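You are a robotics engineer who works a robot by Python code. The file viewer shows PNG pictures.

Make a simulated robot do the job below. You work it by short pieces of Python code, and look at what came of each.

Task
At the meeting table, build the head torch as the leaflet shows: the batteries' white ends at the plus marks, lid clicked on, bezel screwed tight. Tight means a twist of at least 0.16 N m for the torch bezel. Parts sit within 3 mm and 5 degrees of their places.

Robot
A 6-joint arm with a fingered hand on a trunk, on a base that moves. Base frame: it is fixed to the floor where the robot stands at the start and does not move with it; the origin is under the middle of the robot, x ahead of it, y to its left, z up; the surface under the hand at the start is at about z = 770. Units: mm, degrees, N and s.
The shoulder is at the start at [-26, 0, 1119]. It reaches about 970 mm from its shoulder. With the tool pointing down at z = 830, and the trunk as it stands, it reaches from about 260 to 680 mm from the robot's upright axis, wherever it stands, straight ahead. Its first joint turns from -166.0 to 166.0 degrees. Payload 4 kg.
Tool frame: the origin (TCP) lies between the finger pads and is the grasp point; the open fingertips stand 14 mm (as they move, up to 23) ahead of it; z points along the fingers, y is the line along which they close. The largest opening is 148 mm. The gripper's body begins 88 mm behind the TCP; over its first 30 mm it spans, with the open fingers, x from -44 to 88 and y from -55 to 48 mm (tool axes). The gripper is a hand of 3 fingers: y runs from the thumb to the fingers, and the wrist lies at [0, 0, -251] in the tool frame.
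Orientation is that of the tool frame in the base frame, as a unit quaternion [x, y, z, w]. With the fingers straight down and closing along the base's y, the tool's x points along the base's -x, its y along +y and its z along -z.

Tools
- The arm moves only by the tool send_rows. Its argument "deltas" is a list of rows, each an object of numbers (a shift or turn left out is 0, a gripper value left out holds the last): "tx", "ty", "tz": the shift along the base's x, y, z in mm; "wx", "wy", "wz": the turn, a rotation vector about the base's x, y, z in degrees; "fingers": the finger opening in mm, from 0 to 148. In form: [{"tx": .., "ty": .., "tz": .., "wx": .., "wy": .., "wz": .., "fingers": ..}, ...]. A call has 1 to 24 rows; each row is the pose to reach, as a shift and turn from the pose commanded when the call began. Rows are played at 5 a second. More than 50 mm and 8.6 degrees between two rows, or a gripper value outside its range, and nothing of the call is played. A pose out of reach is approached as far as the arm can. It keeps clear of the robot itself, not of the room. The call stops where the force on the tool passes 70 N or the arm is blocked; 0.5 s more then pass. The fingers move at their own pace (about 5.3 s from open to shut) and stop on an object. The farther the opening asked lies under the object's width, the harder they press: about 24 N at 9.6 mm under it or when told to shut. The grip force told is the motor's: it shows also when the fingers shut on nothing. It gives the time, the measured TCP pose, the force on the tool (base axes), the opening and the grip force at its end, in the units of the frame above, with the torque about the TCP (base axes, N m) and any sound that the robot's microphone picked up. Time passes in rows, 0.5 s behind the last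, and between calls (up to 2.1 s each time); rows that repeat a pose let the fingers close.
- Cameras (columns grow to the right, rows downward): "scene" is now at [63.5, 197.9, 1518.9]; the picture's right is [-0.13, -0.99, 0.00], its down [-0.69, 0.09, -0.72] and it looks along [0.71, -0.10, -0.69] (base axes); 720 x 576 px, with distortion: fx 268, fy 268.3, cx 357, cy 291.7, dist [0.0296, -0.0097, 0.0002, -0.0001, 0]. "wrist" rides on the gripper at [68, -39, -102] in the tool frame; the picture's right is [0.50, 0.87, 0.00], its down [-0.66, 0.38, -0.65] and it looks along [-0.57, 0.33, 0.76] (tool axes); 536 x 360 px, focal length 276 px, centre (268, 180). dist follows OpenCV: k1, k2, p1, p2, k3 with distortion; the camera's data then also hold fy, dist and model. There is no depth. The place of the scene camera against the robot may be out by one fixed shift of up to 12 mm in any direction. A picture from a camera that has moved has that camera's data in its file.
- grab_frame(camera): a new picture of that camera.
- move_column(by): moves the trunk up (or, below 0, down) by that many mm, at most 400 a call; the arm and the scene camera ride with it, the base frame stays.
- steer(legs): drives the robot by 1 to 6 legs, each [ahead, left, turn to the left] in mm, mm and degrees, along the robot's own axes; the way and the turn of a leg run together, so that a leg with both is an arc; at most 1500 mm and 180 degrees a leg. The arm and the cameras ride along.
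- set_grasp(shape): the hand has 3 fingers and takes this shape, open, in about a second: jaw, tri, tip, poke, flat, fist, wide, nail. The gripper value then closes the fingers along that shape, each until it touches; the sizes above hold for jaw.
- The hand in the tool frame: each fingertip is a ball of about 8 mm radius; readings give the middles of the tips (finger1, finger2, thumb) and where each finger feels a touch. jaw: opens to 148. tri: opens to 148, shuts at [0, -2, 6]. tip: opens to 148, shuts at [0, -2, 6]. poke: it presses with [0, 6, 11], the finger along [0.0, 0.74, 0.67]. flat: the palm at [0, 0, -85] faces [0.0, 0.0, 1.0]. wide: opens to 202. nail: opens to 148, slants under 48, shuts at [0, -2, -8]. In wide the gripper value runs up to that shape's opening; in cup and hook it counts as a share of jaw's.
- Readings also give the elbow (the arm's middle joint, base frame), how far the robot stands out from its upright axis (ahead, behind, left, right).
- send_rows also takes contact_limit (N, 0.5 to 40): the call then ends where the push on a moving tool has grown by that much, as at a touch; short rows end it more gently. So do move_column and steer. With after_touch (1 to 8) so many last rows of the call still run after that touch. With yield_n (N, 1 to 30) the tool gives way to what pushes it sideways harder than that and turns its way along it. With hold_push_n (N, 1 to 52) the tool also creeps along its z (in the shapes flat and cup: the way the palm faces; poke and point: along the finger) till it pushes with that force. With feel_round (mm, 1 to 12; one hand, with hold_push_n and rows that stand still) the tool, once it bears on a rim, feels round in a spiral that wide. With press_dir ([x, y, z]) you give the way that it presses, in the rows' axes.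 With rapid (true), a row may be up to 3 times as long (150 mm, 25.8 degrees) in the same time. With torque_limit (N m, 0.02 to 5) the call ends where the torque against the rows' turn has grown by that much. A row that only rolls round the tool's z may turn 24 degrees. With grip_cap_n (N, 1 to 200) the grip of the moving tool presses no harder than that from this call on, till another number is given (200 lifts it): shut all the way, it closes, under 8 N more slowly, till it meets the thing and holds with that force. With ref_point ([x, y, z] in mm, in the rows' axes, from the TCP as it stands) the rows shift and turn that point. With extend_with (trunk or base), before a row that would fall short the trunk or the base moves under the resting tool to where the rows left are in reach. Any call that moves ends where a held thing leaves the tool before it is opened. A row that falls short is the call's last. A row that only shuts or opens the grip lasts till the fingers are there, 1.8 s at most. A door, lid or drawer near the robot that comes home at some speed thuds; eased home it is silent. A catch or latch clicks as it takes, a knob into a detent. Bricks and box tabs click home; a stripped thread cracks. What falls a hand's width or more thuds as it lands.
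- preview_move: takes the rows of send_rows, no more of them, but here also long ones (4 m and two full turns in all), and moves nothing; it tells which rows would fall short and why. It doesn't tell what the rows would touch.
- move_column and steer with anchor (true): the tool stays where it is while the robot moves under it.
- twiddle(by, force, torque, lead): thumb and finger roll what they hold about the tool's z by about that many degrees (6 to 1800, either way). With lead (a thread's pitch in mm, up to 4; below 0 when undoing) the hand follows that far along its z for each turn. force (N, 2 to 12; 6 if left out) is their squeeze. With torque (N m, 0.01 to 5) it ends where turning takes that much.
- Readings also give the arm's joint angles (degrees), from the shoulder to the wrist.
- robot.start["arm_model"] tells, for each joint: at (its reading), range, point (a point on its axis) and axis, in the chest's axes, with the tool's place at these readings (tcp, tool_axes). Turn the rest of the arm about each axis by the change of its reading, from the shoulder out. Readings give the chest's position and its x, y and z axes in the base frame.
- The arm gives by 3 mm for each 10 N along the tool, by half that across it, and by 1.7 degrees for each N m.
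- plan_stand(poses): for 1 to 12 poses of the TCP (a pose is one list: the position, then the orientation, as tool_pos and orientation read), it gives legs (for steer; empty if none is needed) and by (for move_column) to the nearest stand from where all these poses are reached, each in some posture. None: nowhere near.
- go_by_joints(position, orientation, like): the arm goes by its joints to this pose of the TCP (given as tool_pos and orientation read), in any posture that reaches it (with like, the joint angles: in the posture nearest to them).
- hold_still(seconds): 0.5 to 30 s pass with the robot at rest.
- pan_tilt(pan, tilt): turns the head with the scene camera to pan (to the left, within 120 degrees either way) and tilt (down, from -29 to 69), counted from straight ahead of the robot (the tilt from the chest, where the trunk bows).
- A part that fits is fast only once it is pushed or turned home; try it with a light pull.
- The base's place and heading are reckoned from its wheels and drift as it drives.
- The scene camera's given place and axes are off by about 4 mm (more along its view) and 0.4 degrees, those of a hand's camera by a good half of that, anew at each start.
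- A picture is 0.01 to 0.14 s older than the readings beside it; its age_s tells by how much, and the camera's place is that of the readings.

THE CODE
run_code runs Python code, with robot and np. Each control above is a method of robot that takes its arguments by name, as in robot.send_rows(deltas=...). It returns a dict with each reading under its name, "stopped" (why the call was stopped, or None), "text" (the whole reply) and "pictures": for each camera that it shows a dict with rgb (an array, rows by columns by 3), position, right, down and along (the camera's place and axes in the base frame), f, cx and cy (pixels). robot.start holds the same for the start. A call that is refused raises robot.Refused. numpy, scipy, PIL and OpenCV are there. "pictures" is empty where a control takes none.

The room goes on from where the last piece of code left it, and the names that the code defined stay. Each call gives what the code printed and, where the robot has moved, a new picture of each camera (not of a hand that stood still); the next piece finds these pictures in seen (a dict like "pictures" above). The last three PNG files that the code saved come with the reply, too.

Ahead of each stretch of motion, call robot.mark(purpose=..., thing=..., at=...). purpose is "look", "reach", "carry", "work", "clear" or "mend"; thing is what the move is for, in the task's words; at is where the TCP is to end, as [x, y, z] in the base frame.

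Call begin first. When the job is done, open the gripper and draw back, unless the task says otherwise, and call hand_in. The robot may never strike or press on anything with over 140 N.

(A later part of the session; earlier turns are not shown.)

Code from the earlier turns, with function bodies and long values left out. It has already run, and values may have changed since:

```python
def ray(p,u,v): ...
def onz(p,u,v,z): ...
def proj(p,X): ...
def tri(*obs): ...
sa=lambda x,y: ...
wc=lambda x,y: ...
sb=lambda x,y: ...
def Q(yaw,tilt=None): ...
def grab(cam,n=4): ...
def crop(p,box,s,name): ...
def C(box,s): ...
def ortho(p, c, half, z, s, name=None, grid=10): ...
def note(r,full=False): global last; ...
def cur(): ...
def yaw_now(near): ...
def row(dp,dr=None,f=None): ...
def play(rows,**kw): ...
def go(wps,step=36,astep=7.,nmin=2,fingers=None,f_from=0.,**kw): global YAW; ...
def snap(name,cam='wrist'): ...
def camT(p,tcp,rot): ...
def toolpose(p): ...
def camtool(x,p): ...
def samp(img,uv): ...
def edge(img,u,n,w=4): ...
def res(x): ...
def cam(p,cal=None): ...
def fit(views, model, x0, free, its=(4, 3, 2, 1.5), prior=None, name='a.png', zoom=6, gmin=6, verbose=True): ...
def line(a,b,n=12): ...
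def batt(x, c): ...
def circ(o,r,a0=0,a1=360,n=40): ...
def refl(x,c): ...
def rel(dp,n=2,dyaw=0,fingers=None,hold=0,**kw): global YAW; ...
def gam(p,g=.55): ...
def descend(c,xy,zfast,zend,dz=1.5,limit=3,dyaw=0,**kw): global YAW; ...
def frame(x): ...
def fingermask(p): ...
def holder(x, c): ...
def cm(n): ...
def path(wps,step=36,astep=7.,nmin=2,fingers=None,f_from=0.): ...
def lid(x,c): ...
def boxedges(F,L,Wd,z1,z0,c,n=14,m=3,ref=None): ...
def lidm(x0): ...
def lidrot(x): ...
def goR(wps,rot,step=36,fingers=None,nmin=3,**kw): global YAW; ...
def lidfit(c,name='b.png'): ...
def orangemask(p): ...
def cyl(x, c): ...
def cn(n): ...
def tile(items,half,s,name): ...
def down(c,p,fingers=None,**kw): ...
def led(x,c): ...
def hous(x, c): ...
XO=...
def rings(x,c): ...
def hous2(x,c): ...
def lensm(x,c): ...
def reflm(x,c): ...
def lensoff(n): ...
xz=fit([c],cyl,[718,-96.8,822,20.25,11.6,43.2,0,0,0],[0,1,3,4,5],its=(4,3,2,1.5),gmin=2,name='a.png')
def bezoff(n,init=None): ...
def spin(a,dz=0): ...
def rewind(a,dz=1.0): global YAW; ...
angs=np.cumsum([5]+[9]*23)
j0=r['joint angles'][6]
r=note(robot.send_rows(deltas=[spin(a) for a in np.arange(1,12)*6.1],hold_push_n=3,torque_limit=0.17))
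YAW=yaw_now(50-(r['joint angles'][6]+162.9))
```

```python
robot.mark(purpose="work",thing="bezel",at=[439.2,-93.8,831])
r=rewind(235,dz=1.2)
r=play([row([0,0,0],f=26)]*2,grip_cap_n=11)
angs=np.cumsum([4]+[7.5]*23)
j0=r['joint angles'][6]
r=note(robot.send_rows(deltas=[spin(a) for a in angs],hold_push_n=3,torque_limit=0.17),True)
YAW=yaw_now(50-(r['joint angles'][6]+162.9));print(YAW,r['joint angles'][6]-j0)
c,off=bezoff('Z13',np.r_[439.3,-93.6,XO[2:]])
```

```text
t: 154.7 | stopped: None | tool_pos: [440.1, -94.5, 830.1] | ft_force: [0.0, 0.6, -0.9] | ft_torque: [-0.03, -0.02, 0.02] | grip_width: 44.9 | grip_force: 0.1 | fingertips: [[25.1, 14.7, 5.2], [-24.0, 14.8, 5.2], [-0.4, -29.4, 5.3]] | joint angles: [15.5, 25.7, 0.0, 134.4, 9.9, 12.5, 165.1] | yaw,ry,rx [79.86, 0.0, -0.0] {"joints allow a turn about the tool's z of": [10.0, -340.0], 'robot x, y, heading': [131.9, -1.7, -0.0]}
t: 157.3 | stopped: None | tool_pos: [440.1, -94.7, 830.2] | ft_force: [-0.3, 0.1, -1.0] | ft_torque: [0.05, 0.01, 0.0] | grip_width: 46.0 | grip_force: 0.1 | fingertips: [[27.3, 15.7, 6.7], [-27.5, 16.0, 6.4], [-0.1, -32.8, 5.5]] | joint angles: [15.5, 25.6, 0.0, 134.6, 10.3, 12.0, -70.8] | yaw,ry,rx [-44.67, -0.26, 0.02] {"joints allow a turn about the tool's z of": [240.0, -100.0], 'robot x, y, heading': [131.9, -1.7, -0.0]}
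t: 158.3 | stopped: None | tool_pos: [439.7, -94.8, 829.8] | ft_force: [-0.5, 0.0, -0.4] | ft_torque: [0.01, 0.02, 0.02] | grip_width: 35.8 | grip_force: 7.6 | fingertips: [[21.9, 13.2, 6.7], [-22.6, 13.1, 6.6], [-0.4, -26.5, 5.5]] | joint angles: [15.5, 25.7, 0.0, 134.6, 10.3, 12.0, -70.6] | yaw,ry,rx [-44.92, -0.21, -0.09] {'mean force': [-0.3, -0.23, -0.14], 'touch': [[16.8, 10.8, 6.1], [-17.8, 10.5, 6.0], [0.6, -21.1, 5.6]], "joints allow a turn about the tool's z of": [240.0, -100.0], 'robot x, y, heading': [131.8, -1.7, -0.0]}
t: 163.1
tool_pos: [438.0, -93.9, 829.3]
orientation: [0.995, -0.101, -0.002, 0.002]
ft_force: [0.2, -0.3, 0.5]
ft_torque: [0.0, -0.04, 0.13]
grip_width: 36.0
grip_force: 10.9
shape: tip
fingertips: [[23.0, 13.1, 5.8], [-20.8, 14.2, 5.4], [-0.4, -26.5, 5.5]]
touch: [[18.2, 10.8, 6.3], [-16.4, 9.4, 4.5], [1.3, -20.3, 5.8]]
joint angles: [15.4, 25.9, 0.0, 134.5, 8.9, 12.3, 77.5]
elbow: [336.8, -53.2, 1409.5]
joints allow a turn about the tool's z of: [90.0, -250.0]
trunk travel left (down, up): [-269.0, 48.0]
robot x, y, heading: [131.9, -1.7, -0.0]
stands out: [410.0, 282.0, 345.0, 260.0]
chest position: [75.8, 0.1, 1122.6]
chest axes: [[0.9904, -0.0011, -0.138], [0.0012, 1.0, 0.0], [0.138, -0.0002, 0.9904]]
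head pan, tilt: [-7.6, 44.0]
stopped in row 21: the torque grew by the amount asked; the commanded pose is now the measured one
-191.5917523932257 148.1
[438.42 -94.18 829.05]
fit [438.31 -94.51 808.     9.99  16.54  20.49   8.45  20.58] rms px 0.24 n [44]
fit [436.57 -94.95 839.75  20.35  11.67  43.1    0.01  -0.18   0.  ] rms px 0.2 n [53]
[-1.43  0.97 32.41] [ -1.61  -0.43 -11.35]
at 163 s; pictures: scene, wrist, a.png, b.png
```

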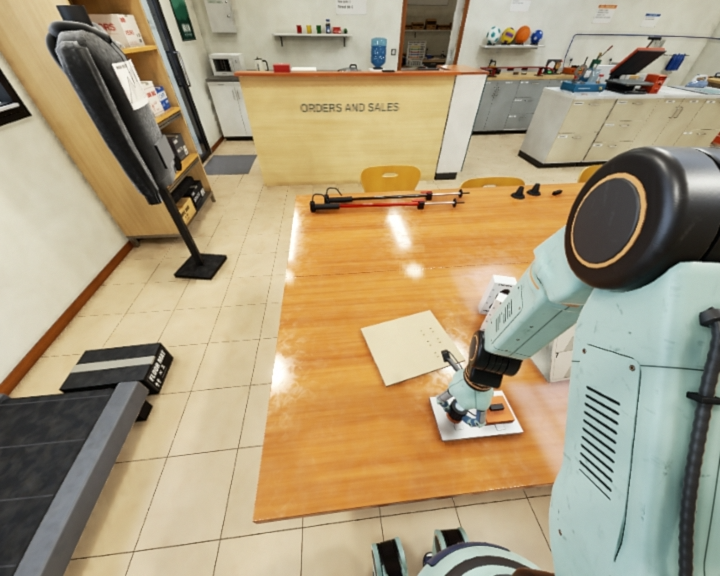

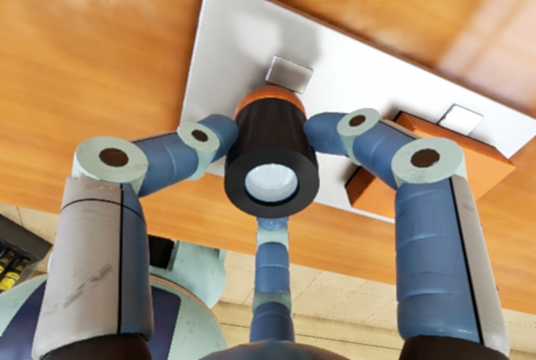

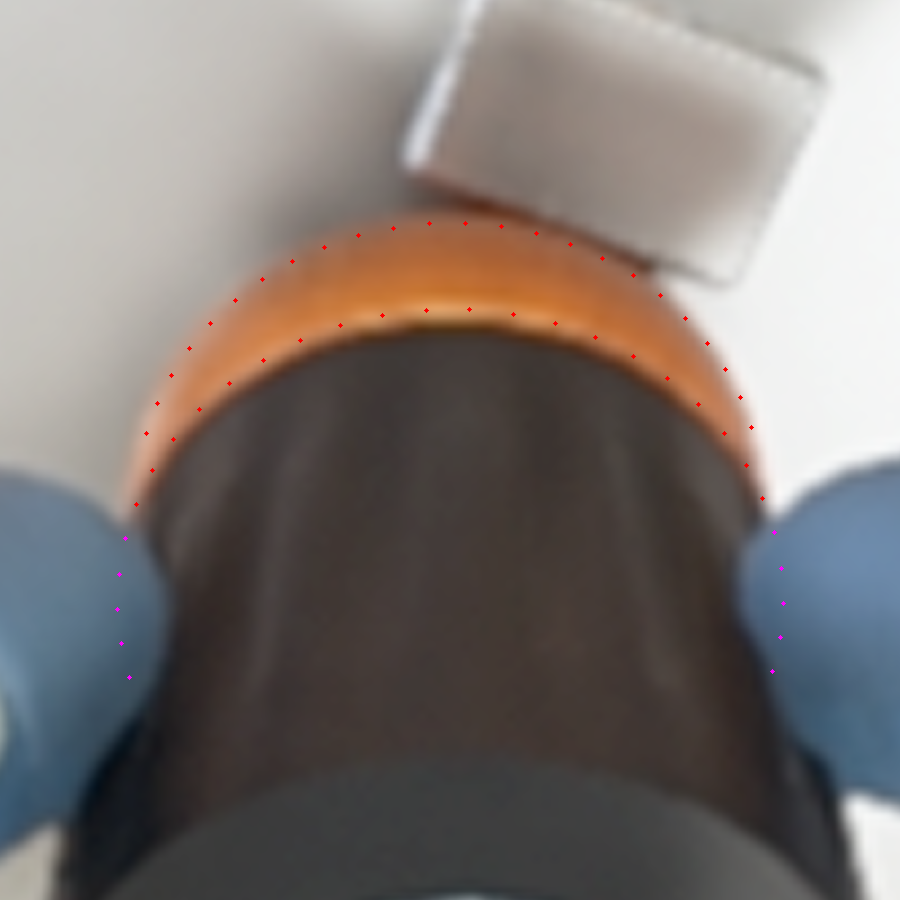

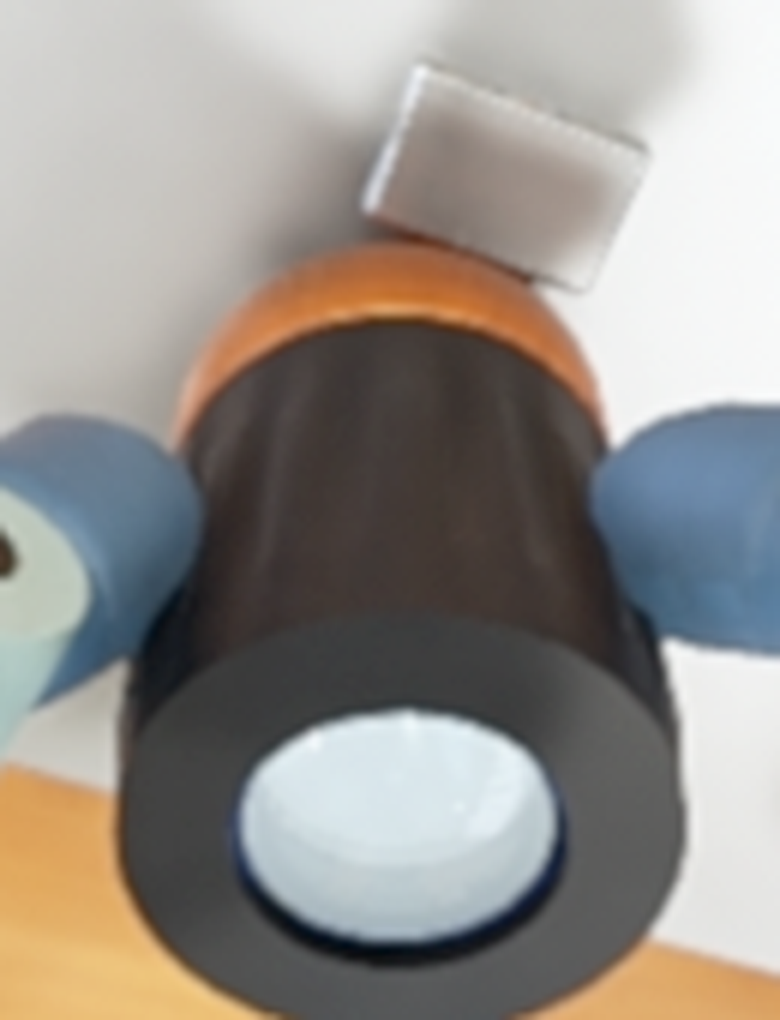

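```python
robot.mark(purpose="work",thing="bezel",at=[438.5,-94,829])
for i in range(4):
    r=note(robot.send_rows(deltas=[spin(1),spin(2)],torque_limit=0.15))
    if r['ft_torque'][2]>=0.23 or r['stopped'] or 'heard' in r: break
```

```text
t: 163.7 | stopped: None | tool_pos: [437.9, -93.8, 829.3] | ft_force: [-0.7, -0.9, -0.1] | ft_torque: [-0.02, -0.03, 0.26] | grip_width: 36.0 | grip_force: 11.5 | fingertips: [[22.7, 12.2, 6.1], [-20.8, 14.2, 5.4], [-0.4, -26.5, 5.5]] | joint angles: [15.4, 25.9, 0.0, 134.6, 9.0, 12.1, 78.9] | yaw,ry,rx [166.91, 0.13, -0.1] {'touch': [[17.8, 9.7, 6.3], [-16.7, 10.7, 4.3], [1.0, -19.9, 6.0]], "joints allow a turn about the tool's z of": [90.0, -250.0], 'robot x, y, heading': [131.9, -1.7, -0.0]}
at 164 s; pictures: scene, wrist
```

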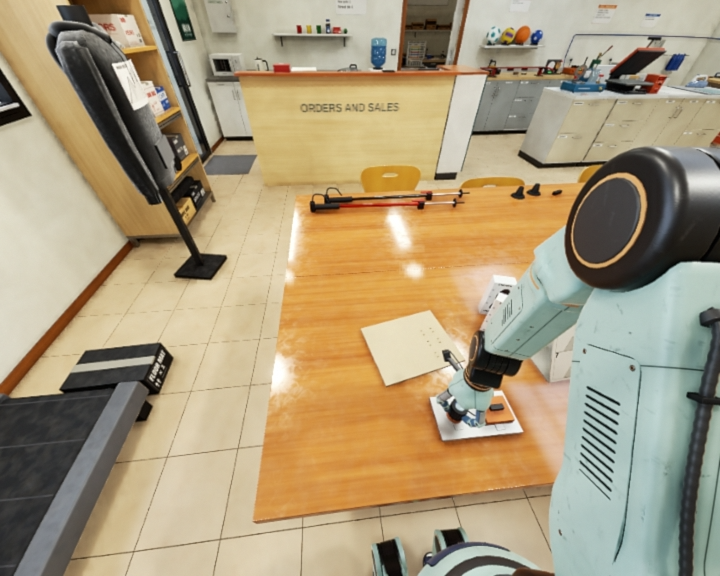

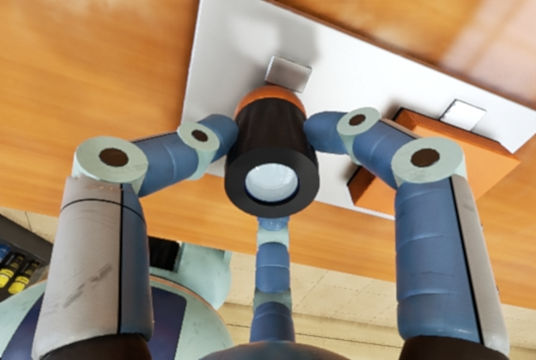

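```python
robot.mark(purpose="clear",thing="bezel",at=[438.5,-94,950])
r=play([row([0,0,0],f=52),row([0,0,10],f=60),row([0,0,35],f=70),row([0,0,70],f=80),row([0,0,102],f=85),row([0,0,120],f=85)])
W=snap('E');c=cm('E');SE=grab('scene')
xo=fit([c],lambda x,c:hous2(x,c)[2:],np.r_[438.3,-94,XO[2:]],[0,1],its=(3,2,1.5),gmin=2,name=None)
x3=fit([c],cyl,np.r_[xo[:2],843,xz[3:]],[0,1,2,6,7],its=(3,2,1.2),gmin=2,name=None)
crop(gam(W,.8),(180,0,440,150),5,'a.png')
crop(SE,(340,260,700,460),3.5,'b.png')
```

```text
t: 166.0 | stopped: None | tool_pos: [440.2, -93.7, 949.0] | ft_force: [-0.2, -0.3, 0.5] | ft_torque: [-0.03, 0.01, -0.02] | grip_width: 84.4 | grip_force: 0.0 | fingertips: [[42.7, 24.4, 5.5], [-43.0, 25.1, 6.5], [-0.7, -50.9, 6.2]] | joint angles: [16.2, 7.0, 0.0, 133.1, 3.7, 32.3, 84.4] | yaw,ry,rx [166.45, 0.14, -0.21] {"joints allow a turn about the tool's z of": [80.0, -250.0], 'robot x, y, heading': [131.9, -1.7, -0.0]}
fit [436.52 -93.85 808.     9.99  16.54  20.49   8.45  20.58] rms px 0.18 n [24]
fit [438.67 -93.32 842.57  20.35  11.67  43.1    0.46  -0.29   0.  ] rms px 0.09 n [73]
at 166 s; pictures: scene, wrist, a.png, b.png
```

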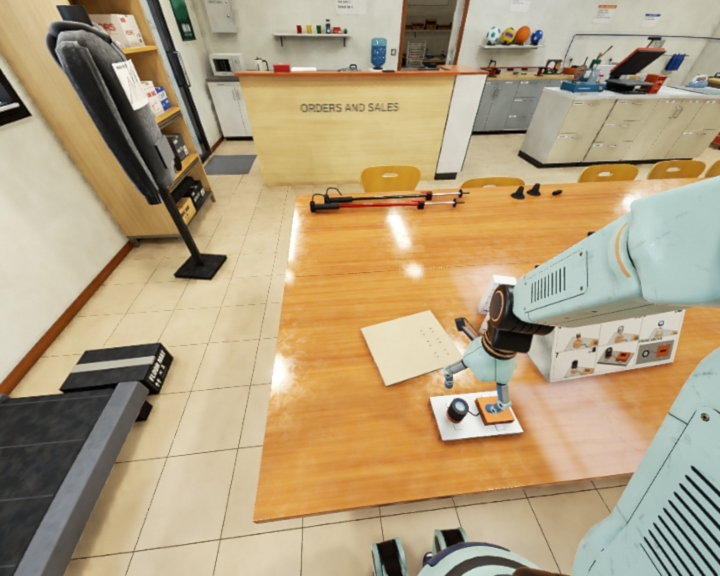

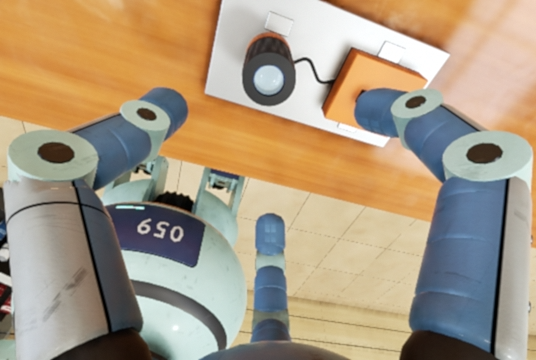

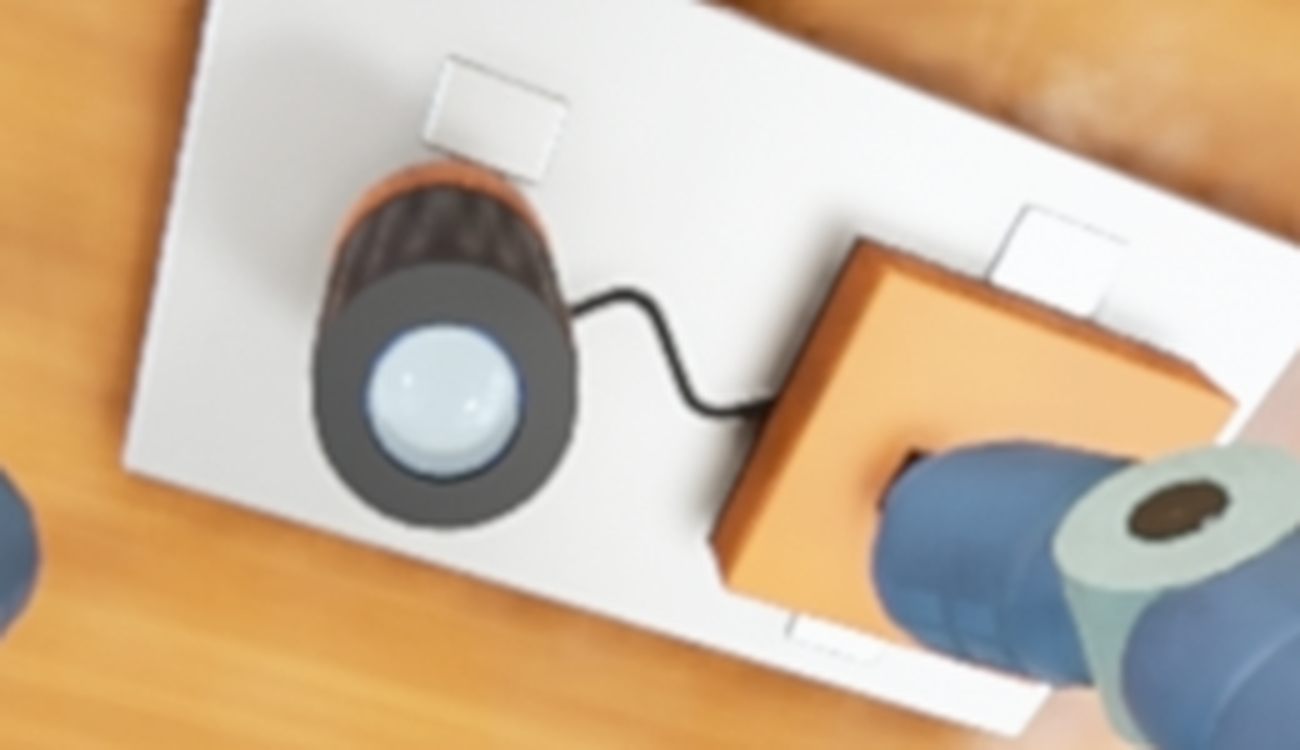

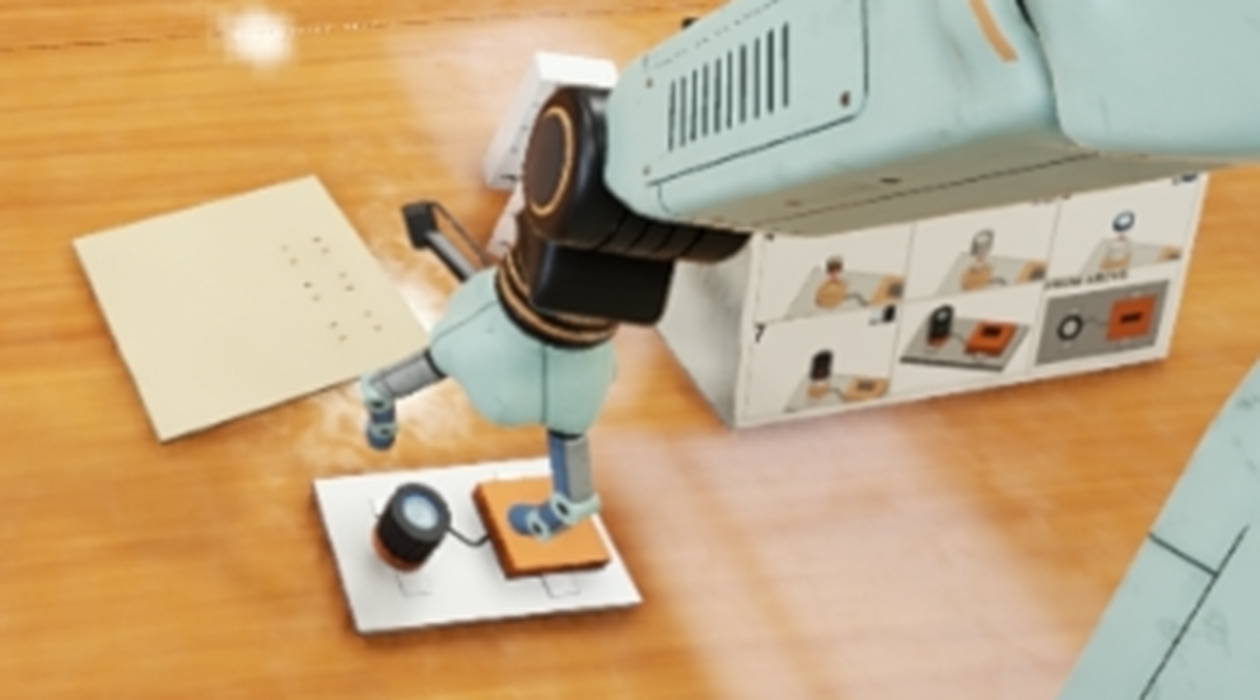

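Request:
hand_in()

```text
Handed in.
```

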